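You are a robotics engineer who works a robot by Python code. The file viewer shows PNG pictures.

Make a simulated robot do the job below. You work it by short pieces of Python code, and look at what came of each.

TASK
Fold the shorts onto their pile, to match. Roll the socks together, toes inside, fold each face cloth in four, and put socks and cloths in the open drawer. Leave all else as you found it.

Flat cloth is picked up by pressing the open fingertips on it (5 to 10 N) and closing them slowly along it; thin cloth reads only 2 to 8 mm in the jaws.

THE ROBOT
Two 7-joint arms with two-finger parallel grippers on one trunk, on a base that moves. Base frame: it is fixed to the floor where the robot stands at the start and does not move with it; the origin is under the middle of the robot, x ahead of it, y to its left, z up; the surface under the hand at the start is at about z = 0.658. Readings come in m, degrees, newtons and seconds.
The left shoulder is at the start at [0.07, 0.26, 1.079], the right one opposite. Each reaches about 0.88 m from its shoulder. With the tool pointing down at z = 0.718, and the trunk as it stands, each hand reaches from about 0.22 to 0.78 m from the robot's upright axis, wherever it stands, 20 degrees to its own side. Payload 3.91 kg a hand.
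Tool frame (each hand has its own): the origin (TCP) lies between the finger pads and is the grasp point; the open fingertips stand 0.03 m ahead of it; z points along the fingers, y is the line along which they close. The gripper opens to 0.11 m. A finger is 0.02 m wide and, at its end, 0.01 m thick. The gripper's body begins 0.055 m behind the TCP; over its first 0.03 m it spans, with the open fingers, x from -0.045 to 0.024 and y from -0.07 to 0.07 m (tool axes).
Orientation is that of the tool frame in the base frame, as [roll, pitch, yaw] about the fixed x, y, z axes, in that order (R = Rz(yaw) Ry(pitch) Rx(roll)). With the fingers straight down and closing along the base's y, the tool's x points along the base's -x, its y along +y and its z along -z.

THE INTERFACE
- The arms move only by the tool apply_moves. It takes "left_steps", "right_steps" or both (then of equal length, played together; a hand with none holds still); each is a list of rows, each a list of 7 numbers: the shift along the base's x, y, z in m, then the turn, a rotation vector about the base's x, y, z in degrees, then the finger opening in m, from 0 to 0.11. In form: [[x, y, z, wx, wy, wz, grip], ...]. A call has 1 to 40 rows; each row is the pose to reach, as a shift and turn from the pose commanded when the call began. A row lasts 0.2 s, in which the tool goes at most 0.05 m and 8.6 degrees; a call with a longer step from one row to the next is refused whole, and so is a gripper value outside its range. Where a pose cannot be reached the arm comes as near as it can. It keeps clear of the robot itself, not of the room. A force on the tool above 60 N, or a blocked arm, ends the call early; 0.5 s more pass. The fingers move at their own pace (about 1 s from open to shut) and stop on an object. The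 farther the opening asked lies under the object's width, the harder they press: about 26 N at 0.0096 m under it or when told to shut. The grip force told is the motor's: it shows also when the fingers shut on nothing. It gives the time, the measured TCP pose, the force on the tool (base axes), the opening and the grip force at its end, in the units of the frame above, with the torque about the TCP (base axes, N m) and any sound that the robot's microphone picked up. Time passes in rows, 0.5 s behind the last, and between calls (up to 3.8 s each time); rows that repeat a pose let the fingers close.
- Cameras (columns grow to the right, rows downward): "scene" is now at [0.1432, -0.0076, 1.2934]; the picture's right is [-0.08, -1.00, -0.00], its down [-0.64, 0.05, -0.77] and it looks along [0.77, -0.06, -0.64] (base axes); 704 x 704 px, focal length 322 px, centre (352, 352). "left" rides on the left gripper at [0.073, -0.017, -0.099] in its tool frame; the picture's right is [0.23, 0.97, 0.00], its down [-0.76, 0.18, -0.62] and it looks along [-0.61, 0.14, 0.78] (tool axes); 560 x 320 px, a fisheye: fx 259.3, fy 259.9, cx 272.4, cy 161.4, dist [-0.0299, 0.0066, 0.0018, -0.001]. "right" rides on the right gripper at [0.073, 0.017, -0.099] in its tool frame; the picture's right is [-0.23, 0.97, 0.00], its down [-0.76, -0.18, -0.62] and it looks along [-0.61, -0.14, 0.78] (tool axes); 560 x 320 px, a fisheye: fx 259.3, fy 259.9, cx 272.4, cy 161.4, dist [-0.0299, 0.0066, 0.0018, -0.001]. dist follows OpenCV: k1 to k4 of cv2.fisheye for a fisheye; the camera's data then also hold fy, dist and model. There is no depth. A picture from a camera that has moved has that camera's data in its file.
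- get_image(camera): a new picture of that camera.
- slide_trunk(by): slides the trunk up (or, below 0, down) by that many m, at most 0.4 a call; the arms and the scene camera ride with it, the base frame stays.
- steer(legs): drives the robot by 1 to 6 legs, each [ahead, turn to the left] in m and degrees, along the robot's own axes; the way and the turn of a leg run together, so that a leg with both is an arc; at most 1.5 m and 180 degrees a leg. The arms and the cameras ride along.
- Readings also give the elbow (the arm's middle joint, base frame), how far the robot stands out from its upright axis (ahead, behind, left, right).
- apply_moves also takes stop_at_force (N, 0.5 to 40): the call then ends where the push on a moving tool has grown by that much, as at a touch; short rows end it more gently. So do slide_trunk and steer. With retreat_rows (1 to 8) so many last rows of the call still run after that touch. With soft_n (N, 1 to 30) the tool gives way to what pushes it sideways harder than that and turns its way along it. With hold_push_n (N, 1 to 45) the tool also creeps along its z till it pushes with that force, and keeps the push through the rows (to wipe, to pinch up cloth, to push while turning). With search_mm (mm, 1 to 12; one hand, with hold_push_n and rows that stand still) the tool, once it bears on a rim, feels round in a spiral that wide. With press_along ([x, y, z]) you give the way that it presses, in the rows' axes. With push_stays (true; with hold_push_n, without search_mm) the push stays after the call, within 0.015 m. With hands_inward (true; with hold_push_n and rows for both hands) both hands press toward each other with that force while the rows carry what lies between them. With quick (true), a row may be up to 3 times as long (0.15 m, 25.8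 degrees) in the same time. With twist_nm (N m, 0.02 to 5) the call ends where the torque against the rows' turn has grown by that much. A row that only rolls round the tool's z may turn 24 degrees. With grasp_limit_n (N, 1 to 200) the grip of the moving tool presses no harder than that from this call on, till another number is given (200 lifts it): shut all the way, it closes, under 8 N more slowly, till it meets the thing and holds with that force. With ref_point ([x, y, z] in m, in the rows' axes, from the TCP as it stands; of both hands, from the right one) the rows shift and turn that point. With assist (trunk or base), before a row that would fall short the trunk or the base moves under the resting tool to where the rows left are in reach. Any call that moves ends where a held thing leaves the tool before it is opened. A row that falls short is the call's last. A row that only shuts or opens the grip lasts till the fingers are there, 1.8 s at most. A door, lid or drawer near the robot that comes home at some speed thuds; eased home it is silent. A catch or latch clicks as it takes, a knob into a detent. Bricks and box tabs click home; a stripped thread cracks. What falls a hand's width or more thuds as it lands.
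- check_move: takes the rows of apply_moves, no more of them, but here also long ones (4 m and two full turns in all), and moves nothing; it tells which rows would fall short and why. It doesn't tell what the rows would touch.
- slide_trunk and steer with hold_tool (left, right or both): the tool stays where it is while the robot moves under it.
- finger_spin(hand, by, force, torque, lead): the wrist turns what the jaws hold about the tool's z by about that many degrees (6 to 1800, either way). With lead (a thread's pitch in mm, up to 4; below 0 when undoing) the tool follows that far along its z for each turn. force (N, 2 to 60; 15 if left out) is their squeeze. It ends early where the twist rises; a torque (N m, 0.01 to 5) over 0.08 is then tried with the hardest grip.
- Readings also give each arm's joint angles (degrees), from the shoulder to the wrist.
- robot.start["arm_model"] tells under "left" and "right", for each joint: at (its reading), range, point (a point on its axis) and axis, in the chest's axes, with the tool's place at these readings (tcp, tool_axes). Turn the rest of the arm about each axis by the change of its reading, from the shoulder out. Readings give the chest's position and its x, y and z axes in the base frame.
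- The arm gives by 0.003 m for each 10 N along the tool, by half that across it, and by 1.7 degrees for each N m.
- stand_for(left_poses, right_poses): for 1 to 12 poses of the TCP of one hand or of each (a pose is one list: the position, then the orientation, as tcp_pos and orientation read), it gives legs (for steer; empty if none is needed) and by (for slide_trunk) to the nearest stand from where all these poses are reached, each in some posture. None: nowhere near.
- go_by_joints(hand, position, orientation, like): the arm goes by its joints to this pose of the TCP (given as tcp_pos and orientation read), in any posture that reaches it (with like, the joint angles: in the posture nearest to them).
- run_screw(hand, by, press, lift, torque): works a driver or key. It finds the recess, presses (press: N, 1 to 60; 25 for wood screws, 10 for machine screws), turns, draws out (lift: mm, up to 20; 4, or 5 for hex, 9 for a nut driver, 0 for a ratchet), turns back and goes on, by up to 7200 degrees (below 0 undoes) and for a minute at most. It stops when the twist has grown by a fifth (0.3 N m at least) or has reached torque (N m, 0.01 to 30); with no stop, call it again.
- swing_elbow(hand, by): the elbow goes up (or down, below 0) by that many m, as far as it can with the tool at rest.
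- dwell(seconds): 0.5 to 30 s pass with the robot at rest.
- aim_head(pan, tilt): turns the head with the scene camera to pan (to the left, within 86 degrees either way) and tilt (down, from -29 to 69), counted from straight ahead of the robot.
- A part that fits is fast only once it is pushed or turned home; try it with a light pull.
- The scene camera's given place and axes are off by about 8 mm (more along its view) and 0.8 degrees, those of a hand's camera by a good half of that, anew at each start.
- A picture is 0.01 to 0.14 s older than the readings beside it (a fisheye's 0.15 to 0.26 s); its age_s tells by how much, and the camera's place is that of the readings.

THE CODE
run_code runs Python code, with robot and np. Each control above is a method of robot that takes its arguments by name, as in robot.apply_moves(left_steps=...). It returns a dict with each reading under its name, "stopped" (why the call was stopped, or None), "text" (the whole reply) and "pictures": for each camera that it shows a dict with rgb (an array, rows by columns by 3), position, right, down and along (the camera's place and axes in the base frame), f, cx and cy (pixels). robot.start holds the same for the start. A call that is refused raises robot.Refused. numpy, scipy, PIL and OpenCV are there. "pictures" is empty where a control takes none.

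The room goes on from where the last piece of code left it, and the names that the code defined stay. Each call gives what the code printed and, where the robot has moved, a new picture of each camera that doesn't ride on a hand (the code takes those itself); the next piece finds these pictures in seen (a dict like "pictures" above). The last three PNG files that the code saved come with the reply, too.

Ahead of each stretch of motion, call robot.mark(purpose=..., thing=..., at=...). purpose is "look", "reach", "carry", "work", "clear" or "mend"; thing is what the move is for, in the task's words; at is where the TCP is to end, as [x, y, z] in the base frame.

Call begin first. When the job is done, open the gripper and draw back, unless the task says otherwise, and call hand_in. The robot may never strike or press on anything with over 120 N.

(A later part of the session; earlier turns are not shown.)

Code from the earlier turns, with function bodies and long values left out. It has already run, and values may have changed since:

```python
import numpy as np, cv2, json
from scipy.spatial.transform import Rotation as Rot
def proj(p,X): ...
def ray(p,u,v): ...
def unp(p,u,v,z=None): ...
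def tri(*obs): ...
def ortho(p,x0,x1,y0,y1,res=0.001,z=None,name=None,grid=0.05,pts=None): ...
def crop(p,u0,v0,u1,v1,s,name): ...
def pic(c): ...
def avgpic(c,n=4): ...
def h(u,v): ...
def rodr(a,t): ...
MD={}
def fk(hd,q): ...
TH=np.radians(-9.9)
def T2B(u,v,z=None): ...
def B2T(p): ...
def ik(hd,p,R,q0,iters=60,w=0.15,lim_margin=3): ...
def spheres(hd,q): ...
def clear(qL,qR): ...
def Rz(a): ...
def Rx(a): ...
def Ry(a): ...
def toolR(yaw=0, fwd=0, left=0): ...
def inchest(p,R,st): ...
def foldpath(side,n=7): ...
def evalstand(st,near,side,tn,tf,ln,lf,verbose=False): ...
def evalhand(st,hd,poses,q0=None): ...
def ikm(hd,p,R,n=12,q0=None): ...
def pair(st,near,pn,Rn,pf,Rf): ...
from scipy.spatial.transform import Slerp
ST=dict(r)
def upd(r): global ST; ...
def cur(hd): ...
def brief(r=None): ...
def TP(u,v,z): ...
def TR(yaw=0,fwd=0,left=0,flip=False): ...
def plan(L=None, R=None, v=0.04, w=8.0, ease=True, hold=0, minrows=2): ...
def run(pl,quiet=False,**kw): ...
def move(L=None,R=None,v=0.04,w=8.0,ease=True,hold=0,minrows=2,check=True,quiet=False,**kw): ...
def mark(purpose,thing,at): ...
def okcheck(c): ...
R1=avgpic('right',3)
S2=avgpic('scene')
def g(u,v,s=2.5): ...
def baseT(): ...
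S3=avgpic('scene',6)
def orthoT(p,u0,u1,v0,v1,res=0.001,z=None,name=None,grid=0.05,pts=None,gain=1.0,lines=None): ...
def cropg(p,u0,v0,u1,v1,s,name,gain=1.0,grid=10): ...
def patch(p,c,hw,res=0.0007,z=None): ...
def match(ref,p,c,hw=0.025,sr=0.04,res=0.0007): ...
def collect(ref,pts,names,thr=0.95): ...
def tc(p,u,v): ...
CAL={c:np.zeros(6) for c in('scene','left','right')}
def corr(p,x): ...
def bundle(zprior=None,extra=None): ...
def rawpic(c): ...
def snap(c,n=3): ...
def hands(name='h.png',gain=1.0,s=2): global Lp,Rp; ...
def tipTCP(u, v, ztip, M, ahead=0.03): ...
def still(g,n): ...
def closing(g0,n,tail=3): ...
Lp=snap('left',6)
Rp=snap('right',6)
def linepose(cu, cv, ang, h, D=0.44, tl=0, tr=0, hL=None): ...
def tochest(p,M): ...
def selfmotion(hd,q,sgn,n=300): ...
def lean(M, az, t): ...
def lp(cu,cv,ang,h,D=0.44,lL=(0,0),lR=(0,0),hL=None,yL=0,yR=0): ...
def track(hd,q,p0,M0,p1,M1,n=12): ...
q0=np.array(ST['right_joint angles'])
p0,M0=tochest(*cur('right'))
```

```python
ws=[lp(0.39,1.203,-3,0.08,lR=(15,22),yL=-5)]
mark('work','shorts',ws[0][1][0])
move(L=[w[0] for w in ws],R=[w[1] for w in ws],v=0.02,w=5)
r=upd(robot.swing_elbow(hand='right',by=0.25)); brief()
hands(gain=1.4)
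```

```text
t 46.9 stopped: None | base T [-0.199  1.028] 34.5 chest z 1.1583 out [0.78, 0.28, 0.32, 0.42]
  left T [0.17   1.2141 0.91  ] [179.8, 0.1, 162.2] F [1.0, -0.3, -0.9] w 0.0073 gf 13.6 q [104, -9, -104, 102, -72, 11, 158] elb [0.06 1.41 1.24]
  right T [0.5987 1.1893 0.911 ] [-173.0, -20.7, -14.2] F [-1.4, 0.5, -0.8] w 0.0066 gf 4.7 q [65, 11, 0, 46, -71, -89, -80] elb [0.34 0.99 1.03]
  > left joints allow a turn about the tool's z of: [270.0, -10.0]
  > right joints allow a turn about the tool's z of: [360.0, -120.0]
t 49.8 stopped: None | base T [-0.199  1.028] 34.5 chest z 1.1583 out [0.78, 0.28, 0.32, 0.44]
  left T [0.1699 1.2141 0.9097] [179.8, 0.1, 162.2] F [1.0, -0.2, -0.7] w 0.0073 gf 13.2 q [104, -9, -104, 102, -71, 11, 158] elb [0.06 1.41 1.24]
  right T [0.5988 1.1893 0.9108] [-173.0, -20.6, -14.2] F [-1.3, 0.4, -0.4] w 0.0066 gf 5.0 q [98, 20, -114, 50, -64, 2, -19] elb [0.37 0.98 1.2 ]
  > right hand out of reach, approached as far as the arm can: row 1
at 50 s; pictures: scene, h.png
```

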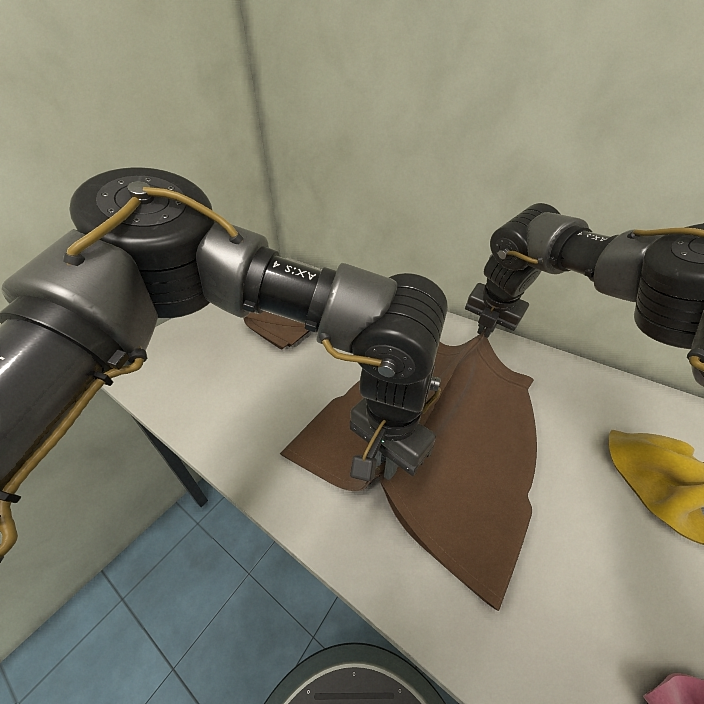

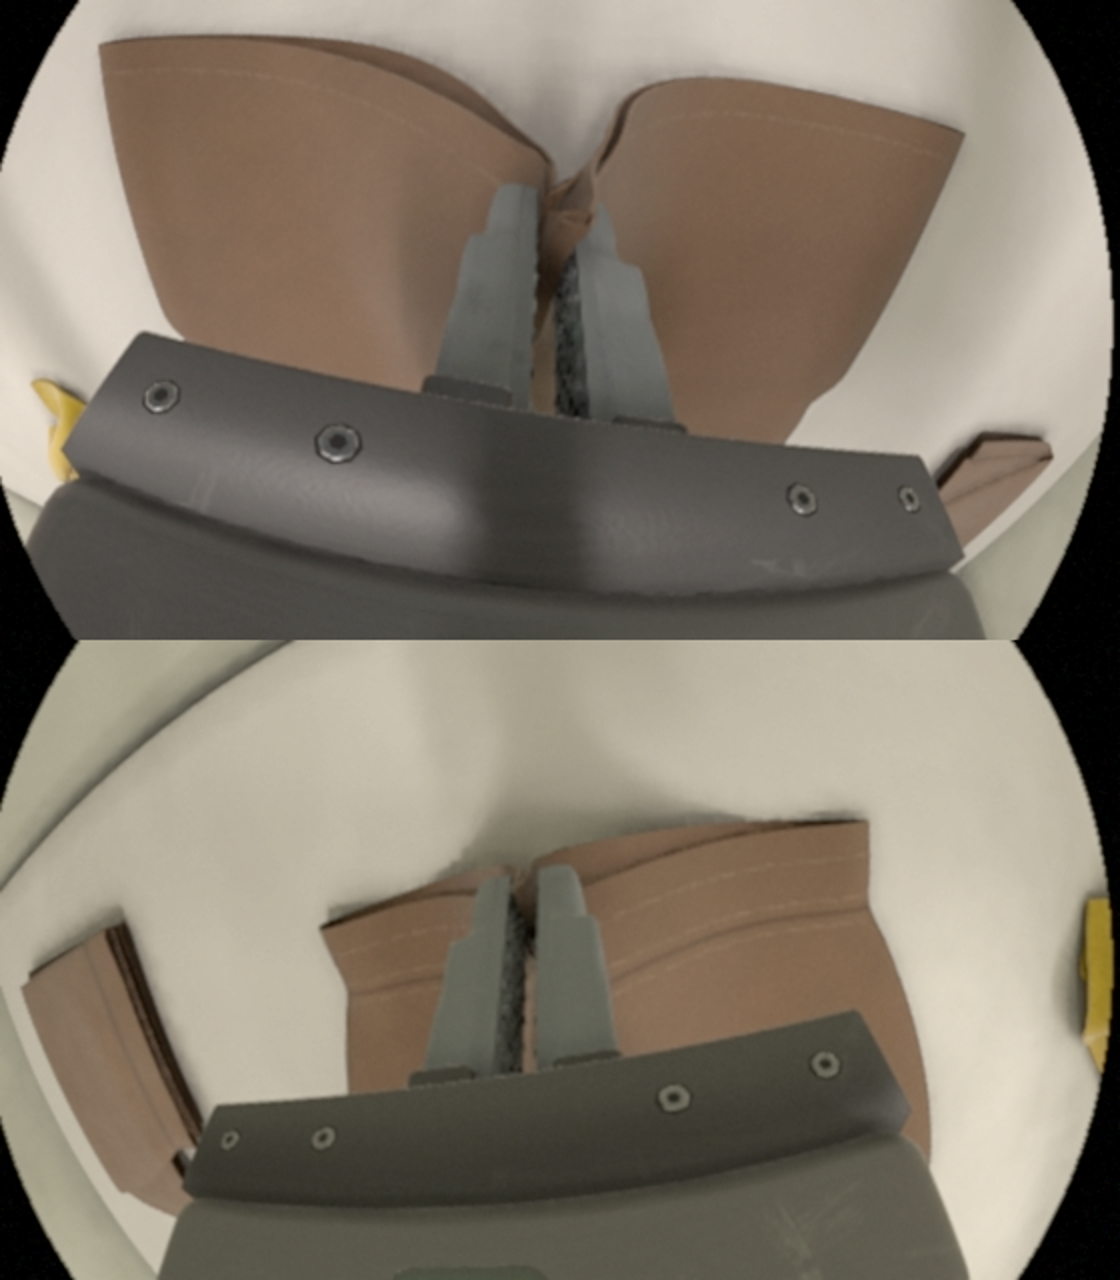

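```python
ws=[lp(0.36,1.215,-10,0.17,lR=(15,18),yL=-3),lp(0.31,1.25,-28,0.26,lR=(15,12)),lp(0.24,1.30,-58,0.29,lR=(15,5))]
mark('work','shorts',ws[-1][1][0])
move(L=[w[0] for w in ws],R=[w[1] for w in ws],v=0.028,w=5)
hands(gain=1.4)
```

```text
t 53.8 stopped: None | base T [-0.199  1.028] 34.5 chest z 1.1581 out [0.58, 0.28, 0.44, 0.49]
  left T [0.1232 1.4866 1.1233] [-179.6, 0.0, 112.1] F [0.5, -1.3, -1.1] w 0.007 gf 12.9 q [137, 19, -126, 97, -68, 42, 69] elb [-0.13  1.51  1.42]
  right T [0.3544 1.1124 1.1229] [-175.0, -1.7, -68.1] F [-0.3, 1.5, -1.4] w 0.0063 gf 4.4 q [140, 27, -124, 107, -70, 34, 76] elb [0.29 0.86 1.42]
  > left joints allow a turn about the tool's z of: [250.0, -100.0]
  > right joints allow a turn about the tool's z of: [90.0, -250.0]
at 54 s; pictures: scene, h.png
```

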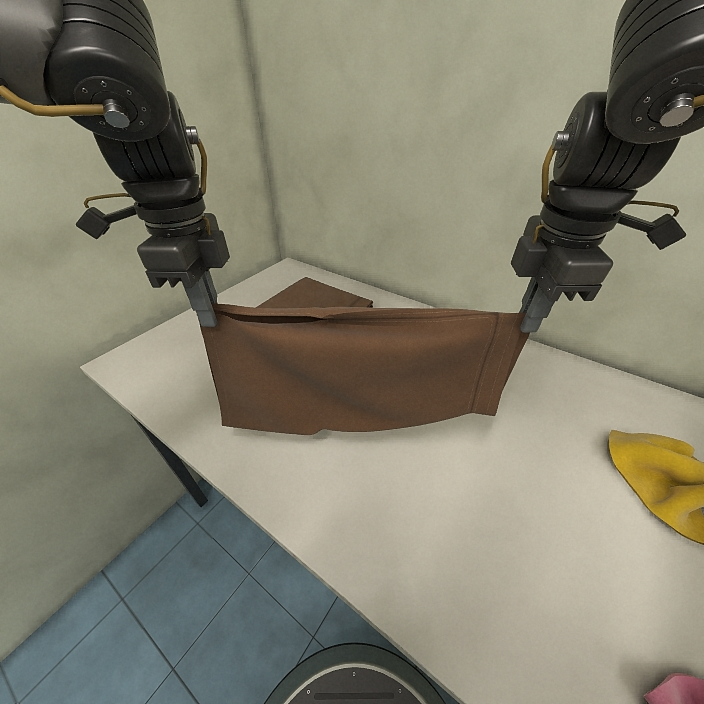

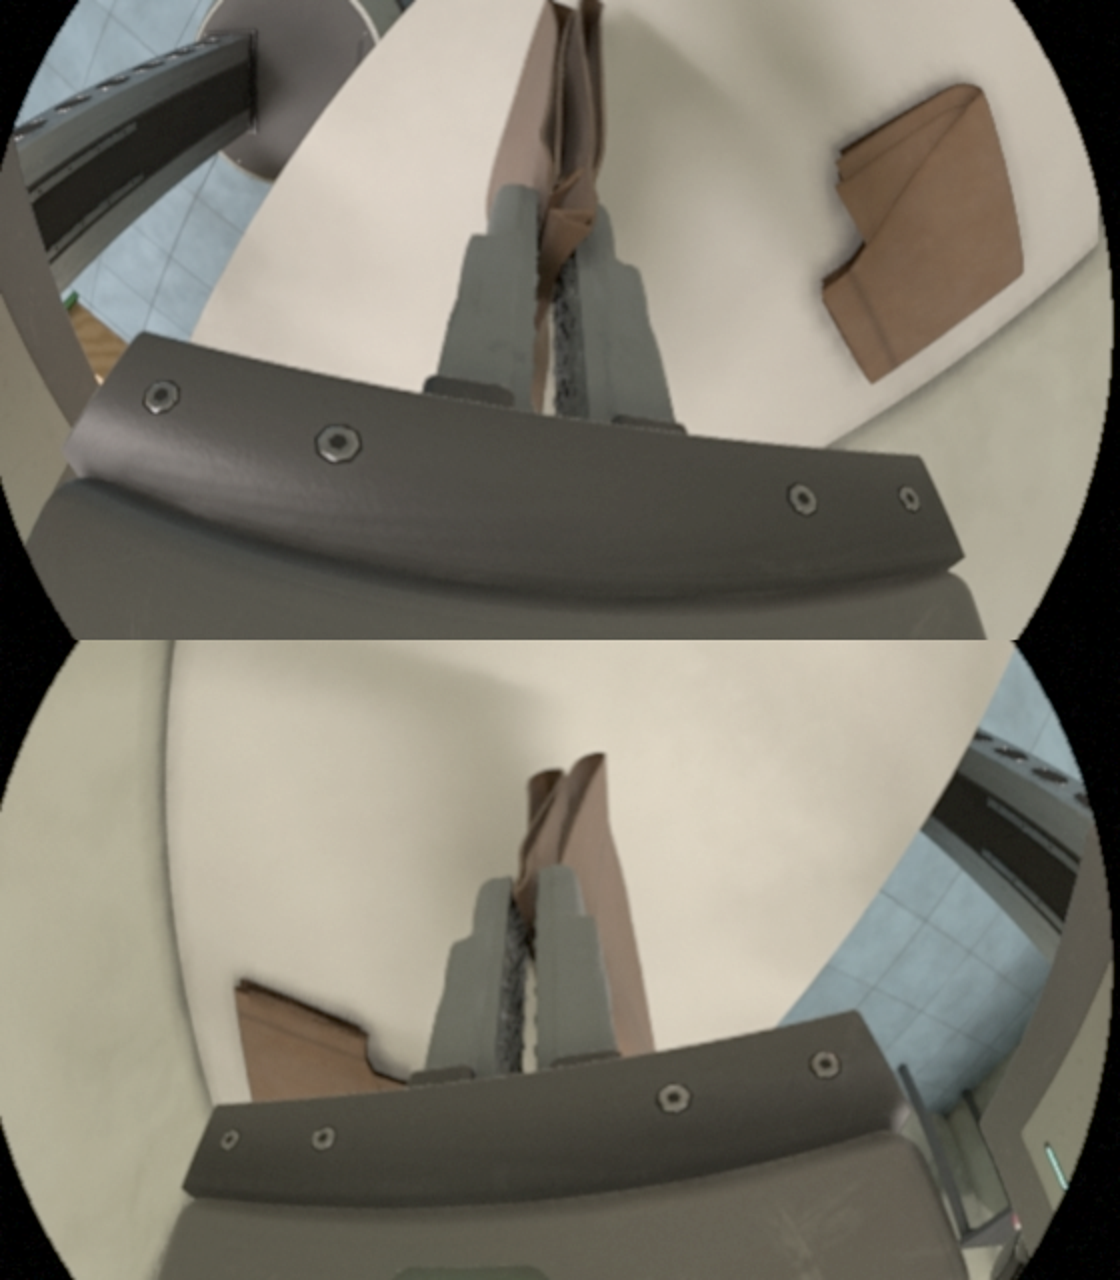

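```python
Sx=snap('scene'); LpP=Lp; RpP=Rp
C3=corr(S3,CAL['scene']); C2=corr(S2,CAL['scene'])
for n,obs in dict(farleft=[(C3,305.3,276.5),(C2,105.5,223.8),(LpP,*h(1023,272))],farright=[(C3,372.3,300.8),(C2,167,228.8),(LpP,*h(873,382))],nearleft=[(C3,243,315.8),(C2,43.3,254.7),(LpP,*h(980,90))],waistnear=[(C3,334,333),(C2,135,250.5),(LpP,*h(824,287))],hem=[(C3,281.5,347.5),(C2,86.5,266.3),(LpP,*h(840,156))]).items():
    X,e=tri(*obs); print(n,B2T(X).round(3),np.round(e,4),[B2T(unp(o[0],o[1],o[2],0.825))[:2].round(3).tolist() for o in obs])
mark('work','shorts',TP(0.33,0.86,1.12))
r=upd(robot.steer(legs=[[0,-27]])); brief()
```

```text
farleft [0.669 1.809 0.824] [0.0029 0.0026 0.0011] [[0.662, 1.805], [0.672, 1.809], [0.668, 1.809]]
farright [0.668 1.541 0.819] [0.0024 0.002  0.0013] [[0.658, 1.533], [0.659, 1.534], [0.659, 1.542]]
nearleft [0.387 1.808 0.824] [0.002  0.0015 0.0012] [[0.384, 1.804], [0.388, 1.809], [0.386, 1.809]]
waistnear [0.479 1.546 0.813] [0.0018 0.0045 0.0028] [[0.465, 1.537], [0.464, 1.527], [0.464, 1.547]]
hem [0.358 1.631 0.809] [0.0028 0.0033 0.0018] [[0.342, 1.613], [0.336, 1.601], [0.346, 1.629]]
t 57.2 stopped: None | base T [-0.197  1.032] 7.7 chest z 1.158 out [0.58, 0.28, 0.43, 0.49]
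  left T [0.2972 1.29   1.1238] [-179.6, -0.3, 84.7] F [-0.1, -1.4, -1.0] w 0.007 gf 12.6 q [138, 19, -126, 97, -68, 42, 69] elb [0.09 1.43 1.42]
  right T [0.3322 0.8517 1.1224] [-175.1, -1.7, -95.0] F [0.2, 1.4, -1.3] w 0.0063 gf 4.6 q [140, 27, -124, 107, -70, 34, 76] elb [0.16 0.66 1.42]
at 57 s; pictures: scene
```

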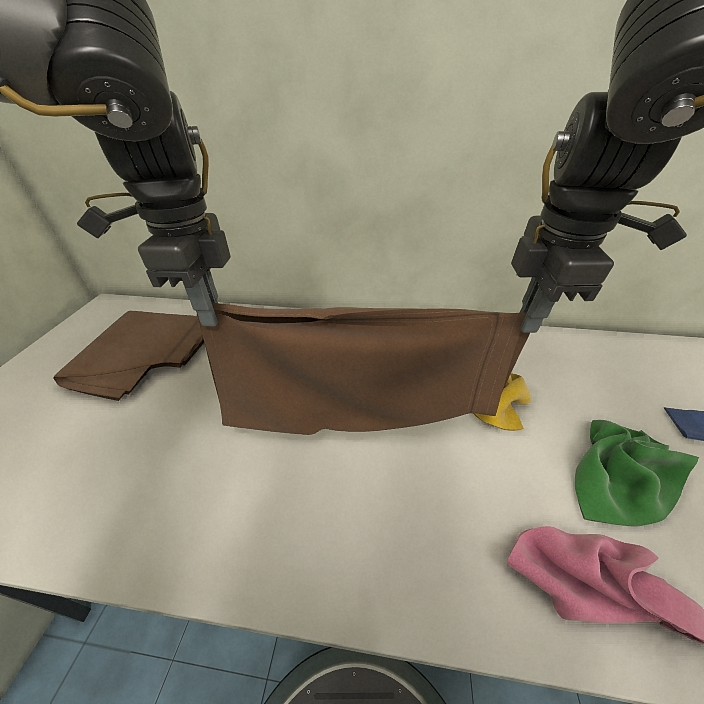

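```python
A=-85
ws=[lp(0.2,1.17,A,0.29),lp(0.13,1.21,A,0.275),lp(0.17,1.21,A,0.243),lp(0.24,1.21,A,0.19),lp(0.35,1.21,A,0.08,lL=(180,4),lR=(180,4)),lp(0.41,1.21,A,0.025,lL=(180,9),lR=(180,9)),lp(0.435,1.21,A,0.012,lL=(180,10),lR=(180,10))]
pl=plan(L=[w[0] for w in ws],R=[w[1] for w in ws],v=0.026,w=5)
print(len(pl['left_steps']),robot.check_move(**pl)['text'])
for hd,i in(('left',0),('right',1)):
    q=np.array(ST[hd+'_joint angles'])
    for w in ws:
        pc,Rc=tochest(w[i][0],w[i][1]); q,e,ea=ik(hd,pc,Rc,q,iters=100); print(hd,q.round(),round(e,4),round(np.linalg.norm(fk(hd,q)[2][5]-MD[hd]['pt'][1]),3))
```

```text
27 every row is in reach
left [ 149.   41. -127.  121.  -73.   38.   70.] 0.0001 0.386
left [ 156.   52. -129.  134.  -77.   38.   70.] 0.0 0.334
left [ 148.   49. -131.  129.  -74.   31.   68.] 0.0001 0.356
left [ 135.   43. -132.  117.  -68.   24.   63.] 0.0 0.408
left [ 114.   29. -136.   86.  -61.   26.   51.] 0.0001 0.527
left [ 101.   15. -143.   54.  -60.   42.   40.] 0.0 0.611
left [  92.    6. -144.   28.  -72.   50.   23.] 0.0016 0.636
right [ 140.   20. -108.  121.  -65.   39.  105.] 0.0 0.389
right [ 139.   15. -100.  130.  -59.   37.  124.] 0.0002 0.351
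right [ 134.   14. -105.  126.  -61.   32.  117.] 0.0 0.37
right [ 126.   13. -114.  115.  -62.   26.  104.] 0.0 0.415
right [ 111.    8. -126.   86.  -59.   26.   81.] 0.0 0.526
right [ 101.   -1. -136.   58.  -58.   41.   66.] 0.0001 0.606
right [  97.   -7. -144.   43.  -56.   52.   60.] 0.0001 0.636
at 58 s; pictures: scene
```

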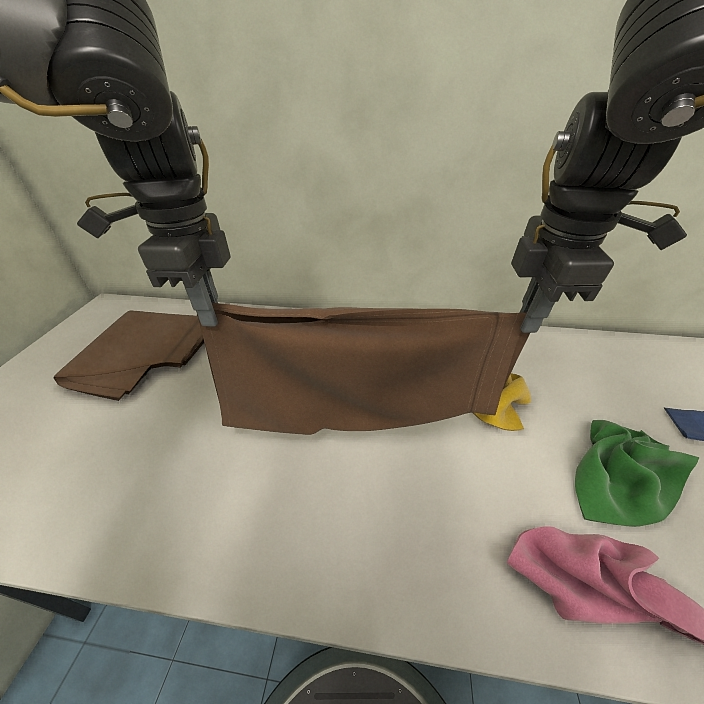

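```python
ws=[lp(0.19,1.17,A,0.29),lp(0.11,1.21,A,0.275),lp(0.15,1.21,A,0.243),lp(0.22,1.21,A,0.19),lp(0.33,1.21,A,0.08,lL=(180,3),lR=(180,3)),lp(0.39,1.21,A,0.025,lL=(180,6),lR=(180,6)),lp(0.415,1.21,A,0.012,lL=(180,7),lR=(180,7))]
mark('work','shorts',ws[-1][1][0])
move(L=[w[0] for w in ws],R=[w[1] for w in ws],v=0.026,w=5)
hands(gain=1.4)
```

```text
t 63.9 stopped: None | base T [-0.197  1.032] 7.7 chest z 1.1575 out [0.72, 0.28, 0.43, 0.33]
  left T [0.3989 1.43   0.8451] [-173.0, -0.6, 85.2] F [-0.7, -1.0, 0.9] w 0.007 gf 12.6 q [97, 17, -132, 50, -68, 33, 33] elb [0.19 1.43 1.18]
  right T [0.4373 0.9918 0.845 ] [173.1, 0.5, -94.7] F [-0.2, 0.9, 0.0] w 0.0063 gf 4.7 q [98, 0, -129, 55, -63, 34, 61] elb [0.28 0.85 1.19]
  > left joints allow a turn about the tool's z of: [210.0, -150.0]
  > right joints allow a turn about the tool's z of: [120.0, -250.0]
at 64 s; pictures: scene, h.png
```

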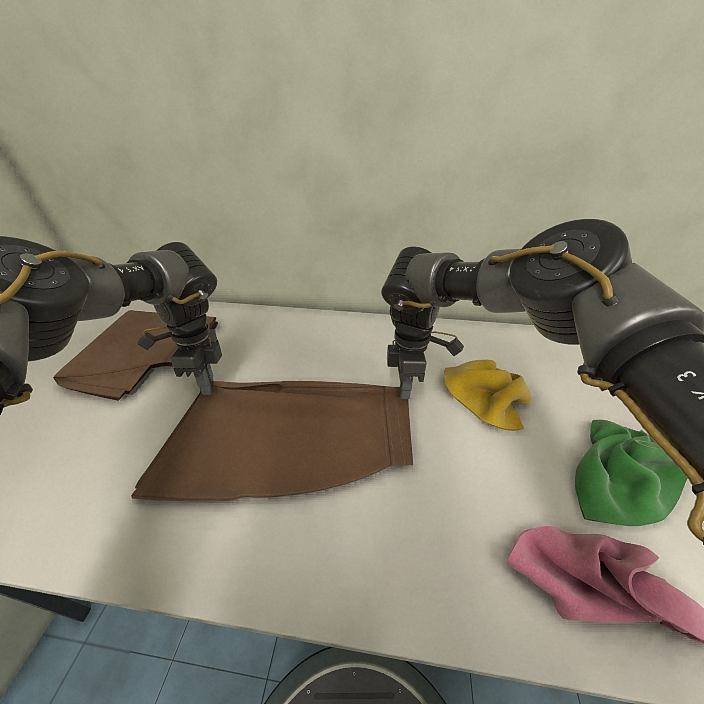

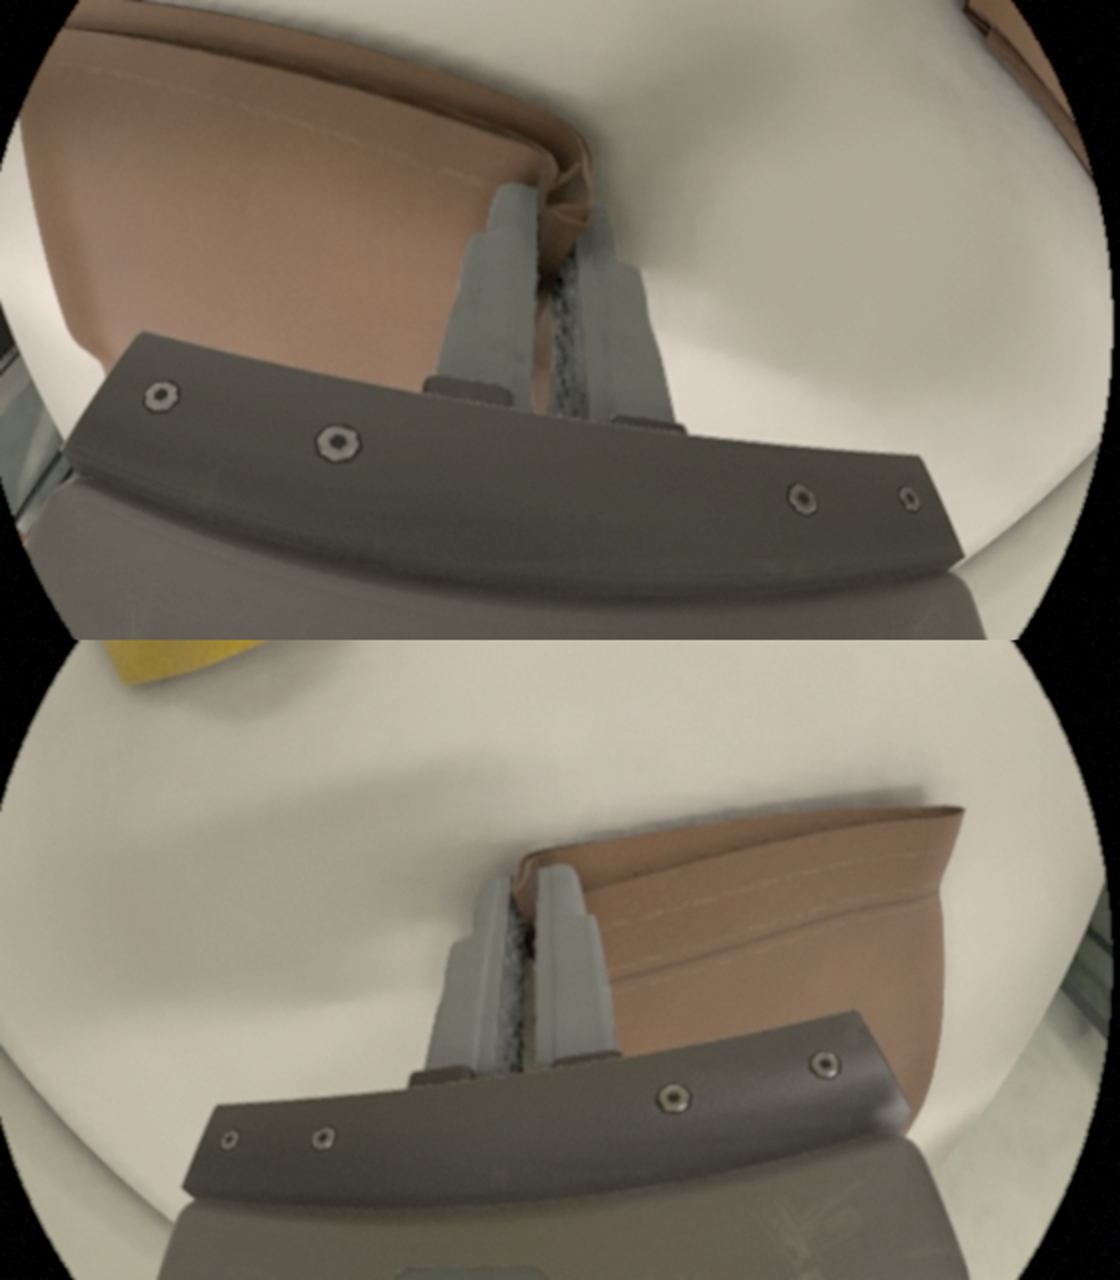

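```python
pL,ML=cur('left'); pR,MR=cur('right')
def dT(du,dv,dz): return TP(du,dv,dz)-TP(0,0,0)
mark('clear','shorts',pR+dT(-0.02,-0.02,0.14))
move(L=[(pL+dT(0.008,0,0.006),None,0.07)],R=[(pR+dT(0.008,0,0.006),None,0.07)],minrows=4,quiet=True)
move(L=[(pL+dT(0.008,0.02,0.05),None,0.07),(pL+dT(-0.08,0.06,0.16),TR(-85,0,0,False),0.07)],R=[(pR+dT(0.008,-0.02,0.05),None,0.07),(pR+dT(-0.03,-0.02,0.16),TR(-85,0,0,True),0.07)],v=0.035)
S=snap('scene',5)
orthoT(S,0.05,0.6,0.85,1.6,res=0.0005,name='o.png',grid=0.02,gain=1.4)
hands(gain=1.4)
```

```text
t 67.3 stopped: None | base T [-0.197  1.032] 7.7 chest z 1.158 out [0.65, 0.28, 0.56, 0.38]
  left T [0.3187 1.4893 1.0048] [-180.0, 0.0, 84.8] F [0.2, 0.0, 0.1] w 0.0696 gf 0.1 q [122, 38, -129, 86, -74, 26, 40] elb [0.08 1.54 1.31]
  right T [0.4079 0.972  1.0054] [-179.9, 0.2, -95.1] F [0.2, 0.3, 0.0] w 0.0703 gf 0.0 q [116, 10, -117, 80, -73, 29, 70] elb [0.25 0.78 1.31]
  > left joints allow a turn about the tool's z of: [210.0, -130.0]
  > right joints allow a turn about the tool's z of: [100.0, -260.0]
at 67 s; pictures: scene, o.png, h.png
```

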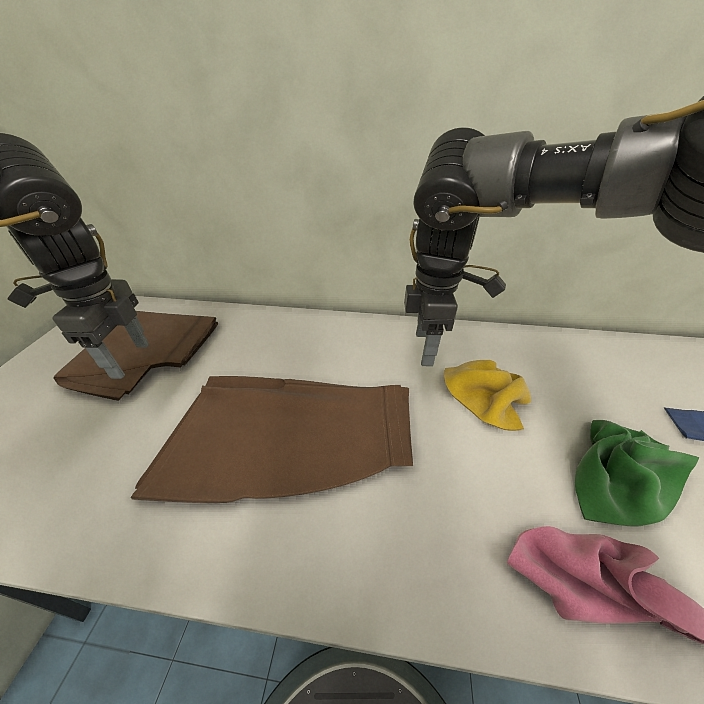

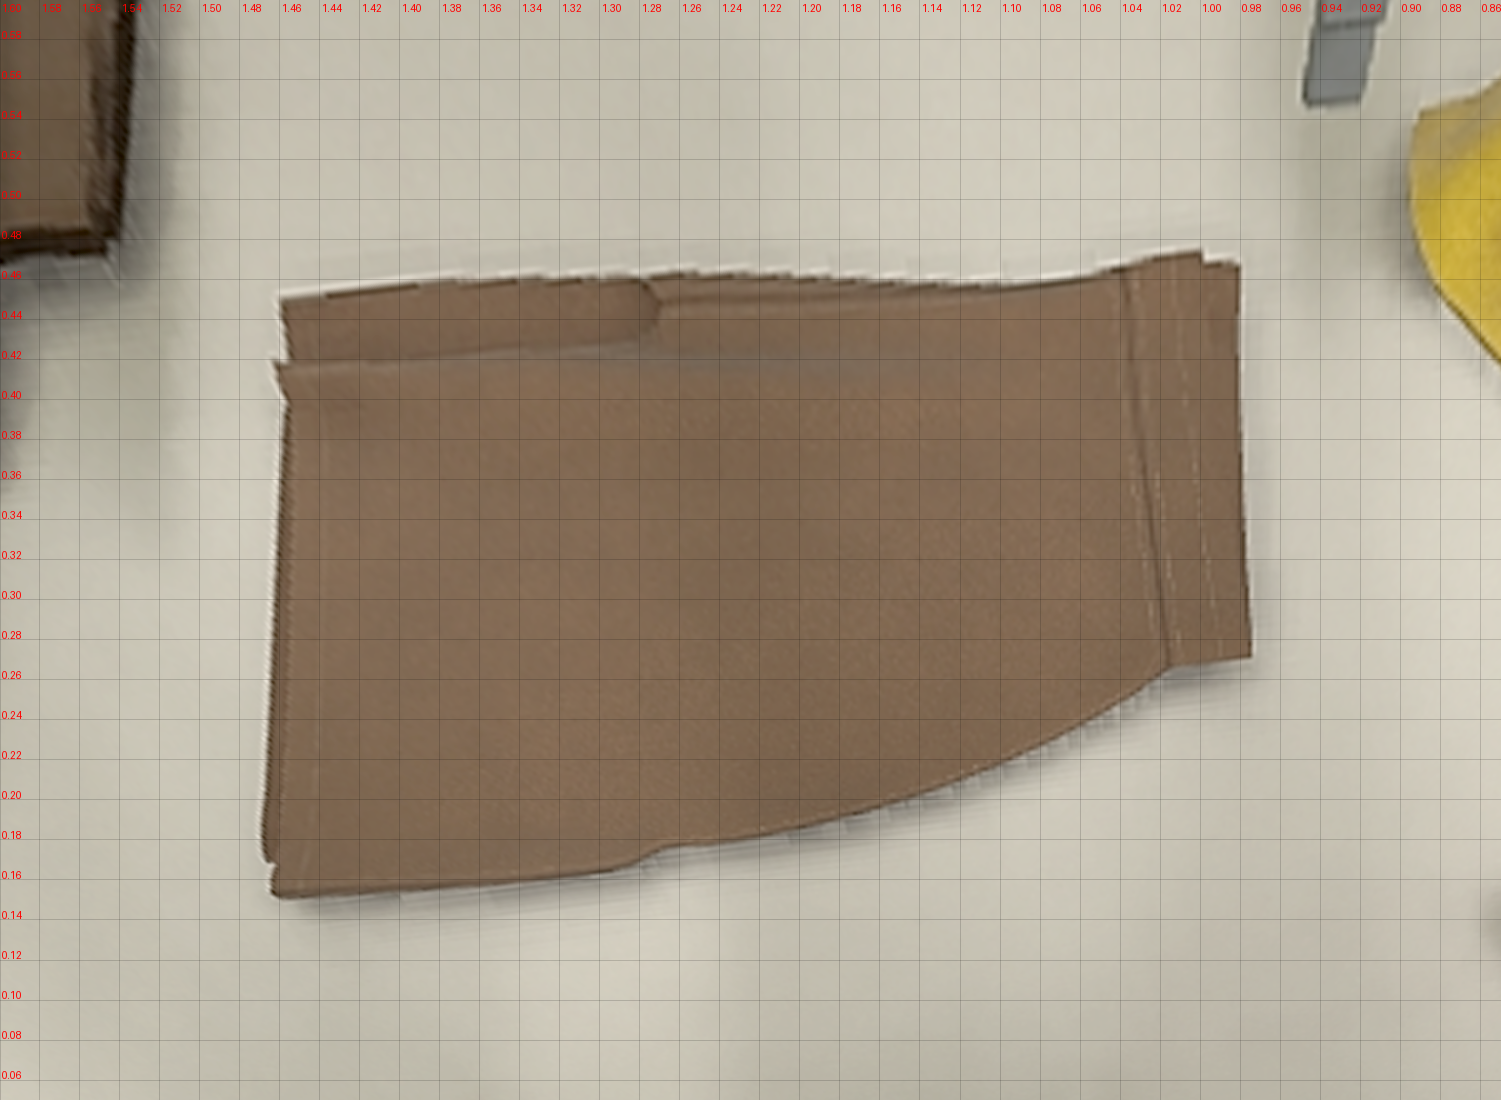

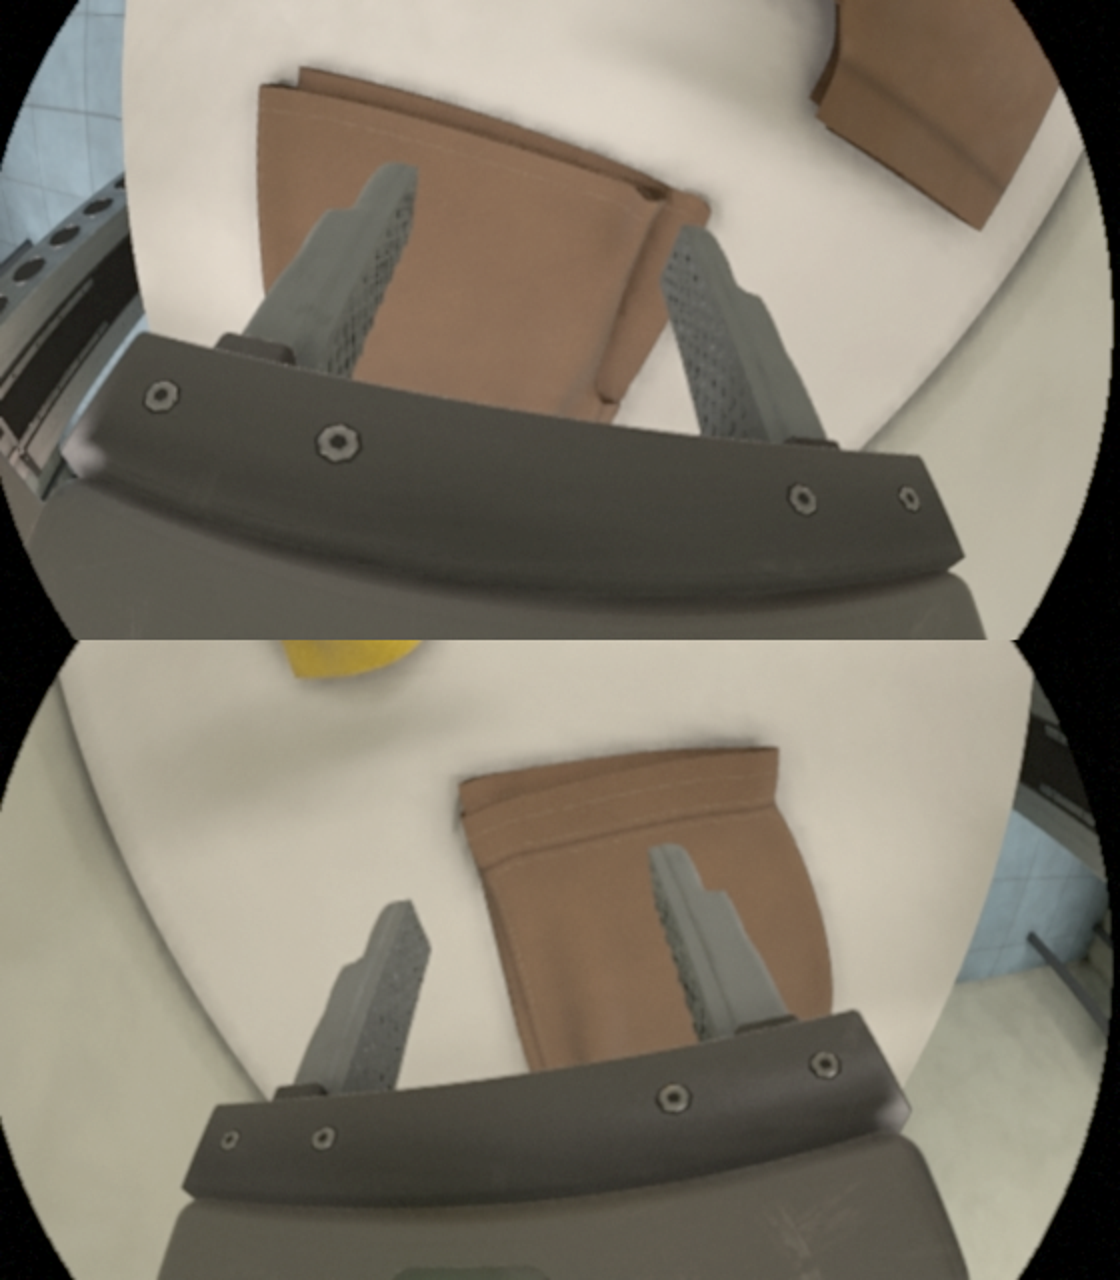

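```python
# mast edges in the robot's frame
b=np.r_[T2B(-0.199,1.028),0]; Mb=Rz(-(34.5-9.9))
o2=Mb@(LpP['position']-b); print(o2)
def cross2(o1,s1,o2,d2):
    t=np.linalg.solve(np.array([[1,-d2[0]],[s1,-d2[1]]]),o2[:2]-o1[:2]); return (o1[:2]+t[0]*np.array([1,s1])).round(3)
o1=np.array(R1['position'])
for n,uv,s1 in(('FL',(130,108),-0.95),('FR',(150,205),-0.576),('FR',(60,283),-0.576),('FL',(240,48),-0.95)):
    print(n,cross2(o1,s1,o2,Mb@ray(LpP,*h(*uv))))
def hp(u,v,z,fwd=0,left=0,flip=False,yaw=0,g=0.0):
    M=TR(yaw,fwd,left,flip); return (tipTCP(u,v,z,M),M,g)
def simpath(st,Ls,Rs,qL=None,qR=None):
    q={'left':np.array([104,-5,-110,105,-70,10,150.]) if qL is None else qL,'right':np.array([100,10,-125,70,-65,20,0.]) if qR is None else qR}
    b=TP(st[0],st[1],st[3]); Mb=Rz(-(st[2]+np.degrees(TH)))
    for a,c in zip(Ls,Rs):
        s=''
        for hd,w in(('left',a),('right',c)):
            if w is None: continue
            q[hd],e,ea=ik(hd,Mb@(w[0]-b),Mb@w[1],q[hd],iters=150); pts=fk(hd,q[hd])[2]
            s+=f" {hd[0]} {q[hd].round().astype(int).tolist()} e{e:.3f}/{ea:.0f} d{np.linalg.norm(pts[5]-MD[hd]['pt'][1]):.3f} elb{B2T(Mb.T@pts[3]+b).round(2)}"
        print(s,np.round(clear(q['left'],q['right']),3))
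print('pinch')
for hdg in(32,40):
    simpath((-0.197,1.032,hdg,1.158),[hp(0.215,1.26,0.805),hp(0.215,1.26,1.09,left=-15)],[hp(0.42,1.26,0.805,12,0,True),hp(0.42,1.26,1.09,15,0,True)])
for st in[(-0.08,1.46,33,1.158),(-0.08,1.50,33,1.158),(-0.08,1.46,40,1.158)]:
    print(st)
    simpath(st,[hp(0.42,1.50,1.09,0,-35),hp(0.42,1.64,0.96,0,-25),hp(0.42,1.771,0.835,5,-5)],[hp(0.625,1.50,1.09,20,-10,True),hp(0.625,1.64,0.96,22,-5,True),hp(0.625,1.771,0.835,27,0,True)])
```

```text
[0.51366671 0.26146301 1.22069011]
FL [-0.033  0.082]
FR [-0.062 -0.096]
FR [-0.07  -0.092]
FL [-0.046  0.094]
pinch
 l [97, -6, -113, 90, -66, 7, 154] e0.000/0 d0.509 elb[0.08 1.43 1.19] r [98, 4, -124, 70, -62, 7, 10] e0.000/0 d0.573 elb[0.32 1.05 1.19] [0.023 0.18 ]
 l [121, 5, -95, 87, -75, 40, 148] e0.000/0 d0.512 elb[0.   1.46 1.35] r [125, 2, -120, 66, -81, 28, 0] e0.000/0 d0.567 elb[0.26 1.03 1.36] [0.004 0.143]
 l [97, -16, -113, 80, -66, 11, 147] e0.000/0 d0.543 elb[0.05 1.4  1.19] r [99, 17, -124, 82, -64, 1, 16] e0.000/0 d0.537 elb[0.36 1.05 1.2 ] [0.034 0.166]
 l [122, -6, -96, 75, -76, 43, 138] e0.000/0 d0.547 elb[-0.02  1.43  1.35] r [128, 14, -121, 79, -81, 25, 8] e0.000/0 d0.531 elb[0.3  1.02 1.38] [0.011 0.137]
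(-0.08, 1.46, 33, 1.158)
 l [113, -17, -90, 58, -63, 45, 151] e0.000/0 d0.601 elb[0.19 1.77 1.3 ] r [132, 22, -131, 84, -81, 20, -9] e0.000/0 d0.518 elb[0.42 1.33 1.39] [0.017 0.14 ]
 l [105, -7, -102, 66, -63, 37, 139] e0.000/0 d0.583 elb[0.18 1.85 1.25] r [114, 8, -130, 70, -70, 13, 1] e0.000/0 d0.567 elb[0.43 1.45 1.3 ] [0.005 0.171]
 l [99, -4, -116, 69, -60, 18, 133] e0.000/0 d0.578 elb[0.18 1.88 1.2 ] r [92, -15, -141, 28, -60, 17, -2] e0.000/0 d0.649 elb[0.36 1.57 1.14] [-0.04   0.171]
(-0.08, 1.5, 33, 1.158)
 l [118, -20, -100, 62, -44, 50, 166] e0.000/0 d0.608 elb[0.18 1.79 1.32] r [135, 27, -132, 90, -81, 18, -9] e0.000/0 d0.499 elb[0.42 1.33 1.39] [0.02  0.126]
 l [111, -11, -114, 71, -45, 42, 155] e0.000/0 d0.584 elb[0.18 1.86 1.28] r [116, 14, -130, 79, -69, 10, 3] e0.000/0 d0.541 elb[0.44 1.45 1.31] [0.009 0.159]
 l [105, -10, -129, 74, -45, 24, 148] e0.000/0 d0.575 elb[0.19 1.88 1.24] r [97, -4, -134, 51, -60, 6, 4] e0.000/0 d0.619 elb[0.41 1.57 1.19] [-0.025  0.17 ]
(-0.08, 1.46, 40, 1.158)
 l [119, -20, -104, 64, -32, 52, 169] e0.009/4 d0.609 elb[0.14 1.78 1.32] r [138, 30, -137, 93, -81, 19, -5] e0.000/0 d0.488 elb[0.44 1.33 1.4 ] [0.04  0.125]
 l [113, -19, -124, 62, -32, 53, 155] e0.000/0 d0.614 elb[0.15 1.8  1.28] r [118, 18, -134, 82, -68, 11, 8] e0.000/0 d0.534 elb[0.46 1.45 1.31] [0.008 0.144]
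 l [107, -19, -141, 64, -32, 36, 148] e0.000/0 d0.610 elb[0.16 1.81 1.24] r [98, 0, -137, 52, -59, 7, 8] e0.000/0 d0.617 elb[0.42 1.57 1.19] [-0.027  0.155]
at 67 s; pictures: none, as the robot has not moved
```

```python
print('pinch')
for hdg in(30,35):
    simpath((-0.197,1.032,hdg,1.158),[hp(0.21,1.26,0.805,10),hp(0.21,1.26,1.09,15,-15)],[hp(0.42,1.26,0.805,8,0,True),hp(0.42,1.26,1.09,12,0,True)])
for st in[(-0.07,1.49,33,1.158),(-0.07,1.49,28,1.158),(-0.07,1.52,28,1.158)]:
    print(st)
    simpath(st,[hp(0.415,1.50,1.09,18,-28),hp(0.415,1.64,0.96,20,-20),hp(0.415,1.771,0.835,24,-8)],[hp(0.625,1.50,1.09,15,-8,True),hp(0.625,1.64,0.96,18,-3,True),hp(0.625,1.771,0.835,24,0,True)])
```

```text
pinch
 l [97, 0, -113, 104, -64, -8, 163] e0.000/0 d0.460 elb[0.07 1.46 1.19] r [97, 1, -125, 63, -62, 14, 5] e0.000/0 d0.592 elb[0.31 1.05 1.19] [0.072 0.189]
 l [121, 16, -91, 108, -66, 22, 165] e0.000/0 d0.442 elb[-0.03  1.52  1.35] r [124, -3, -122, 58, -81, 35, -5] e0.000/0 d0.584 elb[0.25 1.04 1.36] [0.064 0.139]
 l [97, -5, -112, 98, -63, -6, 158] e0.000/0 d0.481 elb[0.05 1.45 1.19] r [98, 9, -124, 71, -63, 10, 9] e0.000/0 d0.569 elb[0.34 1.05 1.19] [0.08  0.182]
 l [120, 10, -90, 103, -67, 23, 160] e0.000/0 d0.464 elb[-0.04  1.5   1.35] r [126, 6, -121, 68, -81, 31, 0] e0.000/0 d0.562 elb[0.28 1.03 1.37] [0.07 0.15]
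(-0.07, 1.49, 33, 1.158)
 l [113, -14, -81, 83, -63, 13, 169] e0.000/0 d0.535 elb[0.19 1.83 1.3 ] r [134, 27, -132, 87, -81, 24, -11] e0.000/0 d0.510 elb[0.43 1.33 1.39] [0.08  0.146]
 l [101, 0, -92, 95, -60, 1, 158] e0.000/0 d0.494 elb[0.17 1.92 1.23] r [116, 14, -129, 78, -68, 14, 3] e0.000/0 d0.546 elb[0.46 1.44 1.31] [0.082 0.184]
 l [92, 9, -105, 95, -54, -13, 142] e0.000/0 d0.497 elb[0.15 1.98 1.16] r [97, -6, -134, 47, -60, 11, 3] e0.000/0 d0.626 elb[0.41 1.57 1.18] [0.061 0.182]
(-0.07, 1.49, 28, 1.158)
 l [106, -10, -72, 86, -74, 5, 169] e0.000/0 d0.516 elb[0.22 1.83 1.27] r [131, 20, -129, 79, -81, 25, -15] e0.000/0 d0.532 elb[0.42 1.34 1.38] [0.078 0.163]
 l [94, 6, -81, 99, -73, -6, 159] e0.000/0 d0.472 elb[0.2  1.94 1.19] r [114, 7, -127, 69, -69, 16, -2] e0.000/0 d0.570 elb[0.44 1.44 1.29] [0.079 0.181]
 l [84, 17, -91, 100, -67, -21, 141] e0.000/0 d0.475 elb[0.16 2.   1.12] r [92, -18, -139, 28, -60, 20, -5] e0.000/0 d0.649 elb[0.36 1.58 1.15] [0.049 0.166]
(-0.07, 1.52, 28, 1.158)
 l [105, -15, -70, 83, -76, 3, 169] e0.000/0 d0.525 elb[0.23 1.83 1.26] r [132, 24, -129, 84, -81, 23, -15] e0.000/0 d0.519 elb[0.42 1.34 1.38] [0.08  0.157]
 l [92, 1, -79, 98, -75, -8, 161] e0.000/0 d0.476 elb[0.21 1.94 1.18] r [115, 12, -126, 76, -69, 13, -1] e0.000/0 d0.551 elb[0.45 1.44 1.3 ] [0.083 0.187]
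 l [82, 13, -89, 100, -70, -23, 144] e0.000/0 d0.473 elb[0.17 2.01 1.11] r [96, -9, -132, 46, -60, 10, 0] e0.000/0 d0.627 elb[0.4  1.57 1.18] [0.062 0.178]
at 67 s; pictures: none, as the robot has not moved
```

```python
for uv in((0,662),(104,571),(180,503)): print(B2T(unp(C3,*uv,z=0)).round(3))
for st in[(-0.07,1.44,35,1.158),(-0.07,1.46,35,1.158),(-0.07,1.46,38,1.158)]:
    print(st)
    simpath(st,[hp(0.415,1.50,1.09,18,-28),hp(0.415,1.64,0.96,20,-20),hp(0.415,1.771,0.835,22,-8)],[hp(0.625,1.50,1.09,15,-8,True),hp(0.625,1.64,0.96,20,0,True),hp(0.625,1.771,0.835,28,4,True)])
```

```text
[-0.594  2.076  0.   ]
[-0.294  2.057  0.   ]
[ 0.007  2.044 -0.   ]
(-0.07, 1.44, 35, 1.158)
 l [114, -9, -85, 85, -59, 17, 166] e0.000/0 d0.531 elb[0.17 1.81 1.31] r [133, 22, -132, 82, -81, 26, -10] e0.000/0 d0.525 elb[0.43 1.33 1.39] [0.078 0.151]
 l [103, 4, -97, 94, -56, 6, 153] e0.000/0 d0.502 elb[0.15 1.9  1.24] r [115, 12, -128, 75, -67, 12, 5] e0.000/0 d0.557 elb[0.45 1.42 1.3 ] [0.08  0.187]
 l [95, 10, -109, 90, -51, -5, 136] e0.000/0 d0.520 elb[0.12 1.94 1.18] r [95, -9, -135, 41, -58, 8, 5] e0.000/0 d0.637 elb[0.39 1.55 1.17] [0.04  0.179]
(-0.07, 1.46, 35, 1.158)
 l [114, -12, -84, 84, -59, 16, 168] e0.000/0 d0.535 elb[0.17 1.82 1.31] r [134, 25, -133, 85, -81, 25, -9] e0.000/0 d0.515 elb[0.44 1.33 1.39] [0.079 0.147]
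 l [103, 1, -96, 94, -56, 5, 155] e0.000/0 d0.502 elb[0.15 1.91 1.24] r [116, 15, -128, 79, -67, 11, 6] e0.000/0 d0.544 elb[0.46 1.42 1.31] [0.082 0.184]
 l [95, 8, -109, 90, -51, -6, 138] e0.000/0 d0.516 elb[0.13 1.95 1.18] r [97, -5, -133, 50, -58, 4, 8] e0.000/0 d0.622 elb[0.41 1.55 1.18] [0.046 0.184]
(-0.07, 1.46, 38, 1.158)
 l [114, -15, -84, 80, -59, 18, 165] e0.000/0 d0.546 elb[0.16 1.81 1.31] r [137, 29, -135, 89, -81, 24, -7] e0.000/0 d0.503 elb[0.44 1.32 1.39] [0.08  0.141]
 l [103, -2, -96, 90, -56, 6, 153] e0.000/0 d0.515 elb[0.14 1.9  1.24] r [118, 19, -130, 84, -66, 10, 9] e0.000/0 d0.530 elb[0.47 1.42 1.31] [0.083 0.179]
 l [95, 4, -110, 87, -50, -4, 137] e0.000/0 d0.530 elb[0.12 1.94 1.18] r [99, 0, -134, 58, -57, 1, 12] e0.000/0 d0.608 elb[0.43 1.55 1.2 ] [0.049 0.19 ]
at 67 s; pictures: none, as the robot has not moved
```

```python
wl=hp(0.212,1.26,0.85,10,g=0.07); wr=hp(0.425,1.26,0.85,8,0,True,g=0.07)
mark('reach','shorts',wr[0])
upd(robot.steer(legs=[[0,27]]))
move(L=[wl],R=[wr],v=0.04)
hands(gain=1.4)
orthoT(Lp,0.12,0.3,1.12,1.40,res=0.0003,name='o.png',grid=0.02,gain=1.6,z=0.807)
orthoT(Rp,0.36,0.52,1.12,1.40,res=0.0003,name='o2.png',grid=0.02,gain=1.6,z=0.807);
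```

```text
t 72.5 stopped: None | base T [-0.193  1.025] 34.0 chest z 1.1573 out [0.7, 0.28, 0.32, 0.36]
  left T [0.2075 1.2592 0.8801] [179.8, 9.8, 169.9] F [0.0, 0.2, 0.3] w 0.0696 gf 0.0 q [100, -3, -106, 101, -69, -3, 159] elb [0.05 1.45 1.21]
  right T [0.422  1.2591 0.8793] [179.9, -7.8, -10.0] F [0.2, 0.2, 0.0] w 0.0703 gf 0.1 q [103, 7, -125, 71, -64, 15, 9] elb [0.33 1.04 1.23]
  > left joints allow a turn about the tool's z of: [310.0, -10.0]
  > right joints allow a turn about the tool's z of: [170.0, -190.0]
at 73 s; pictures: scene, h.png, o.png, o2.png
```

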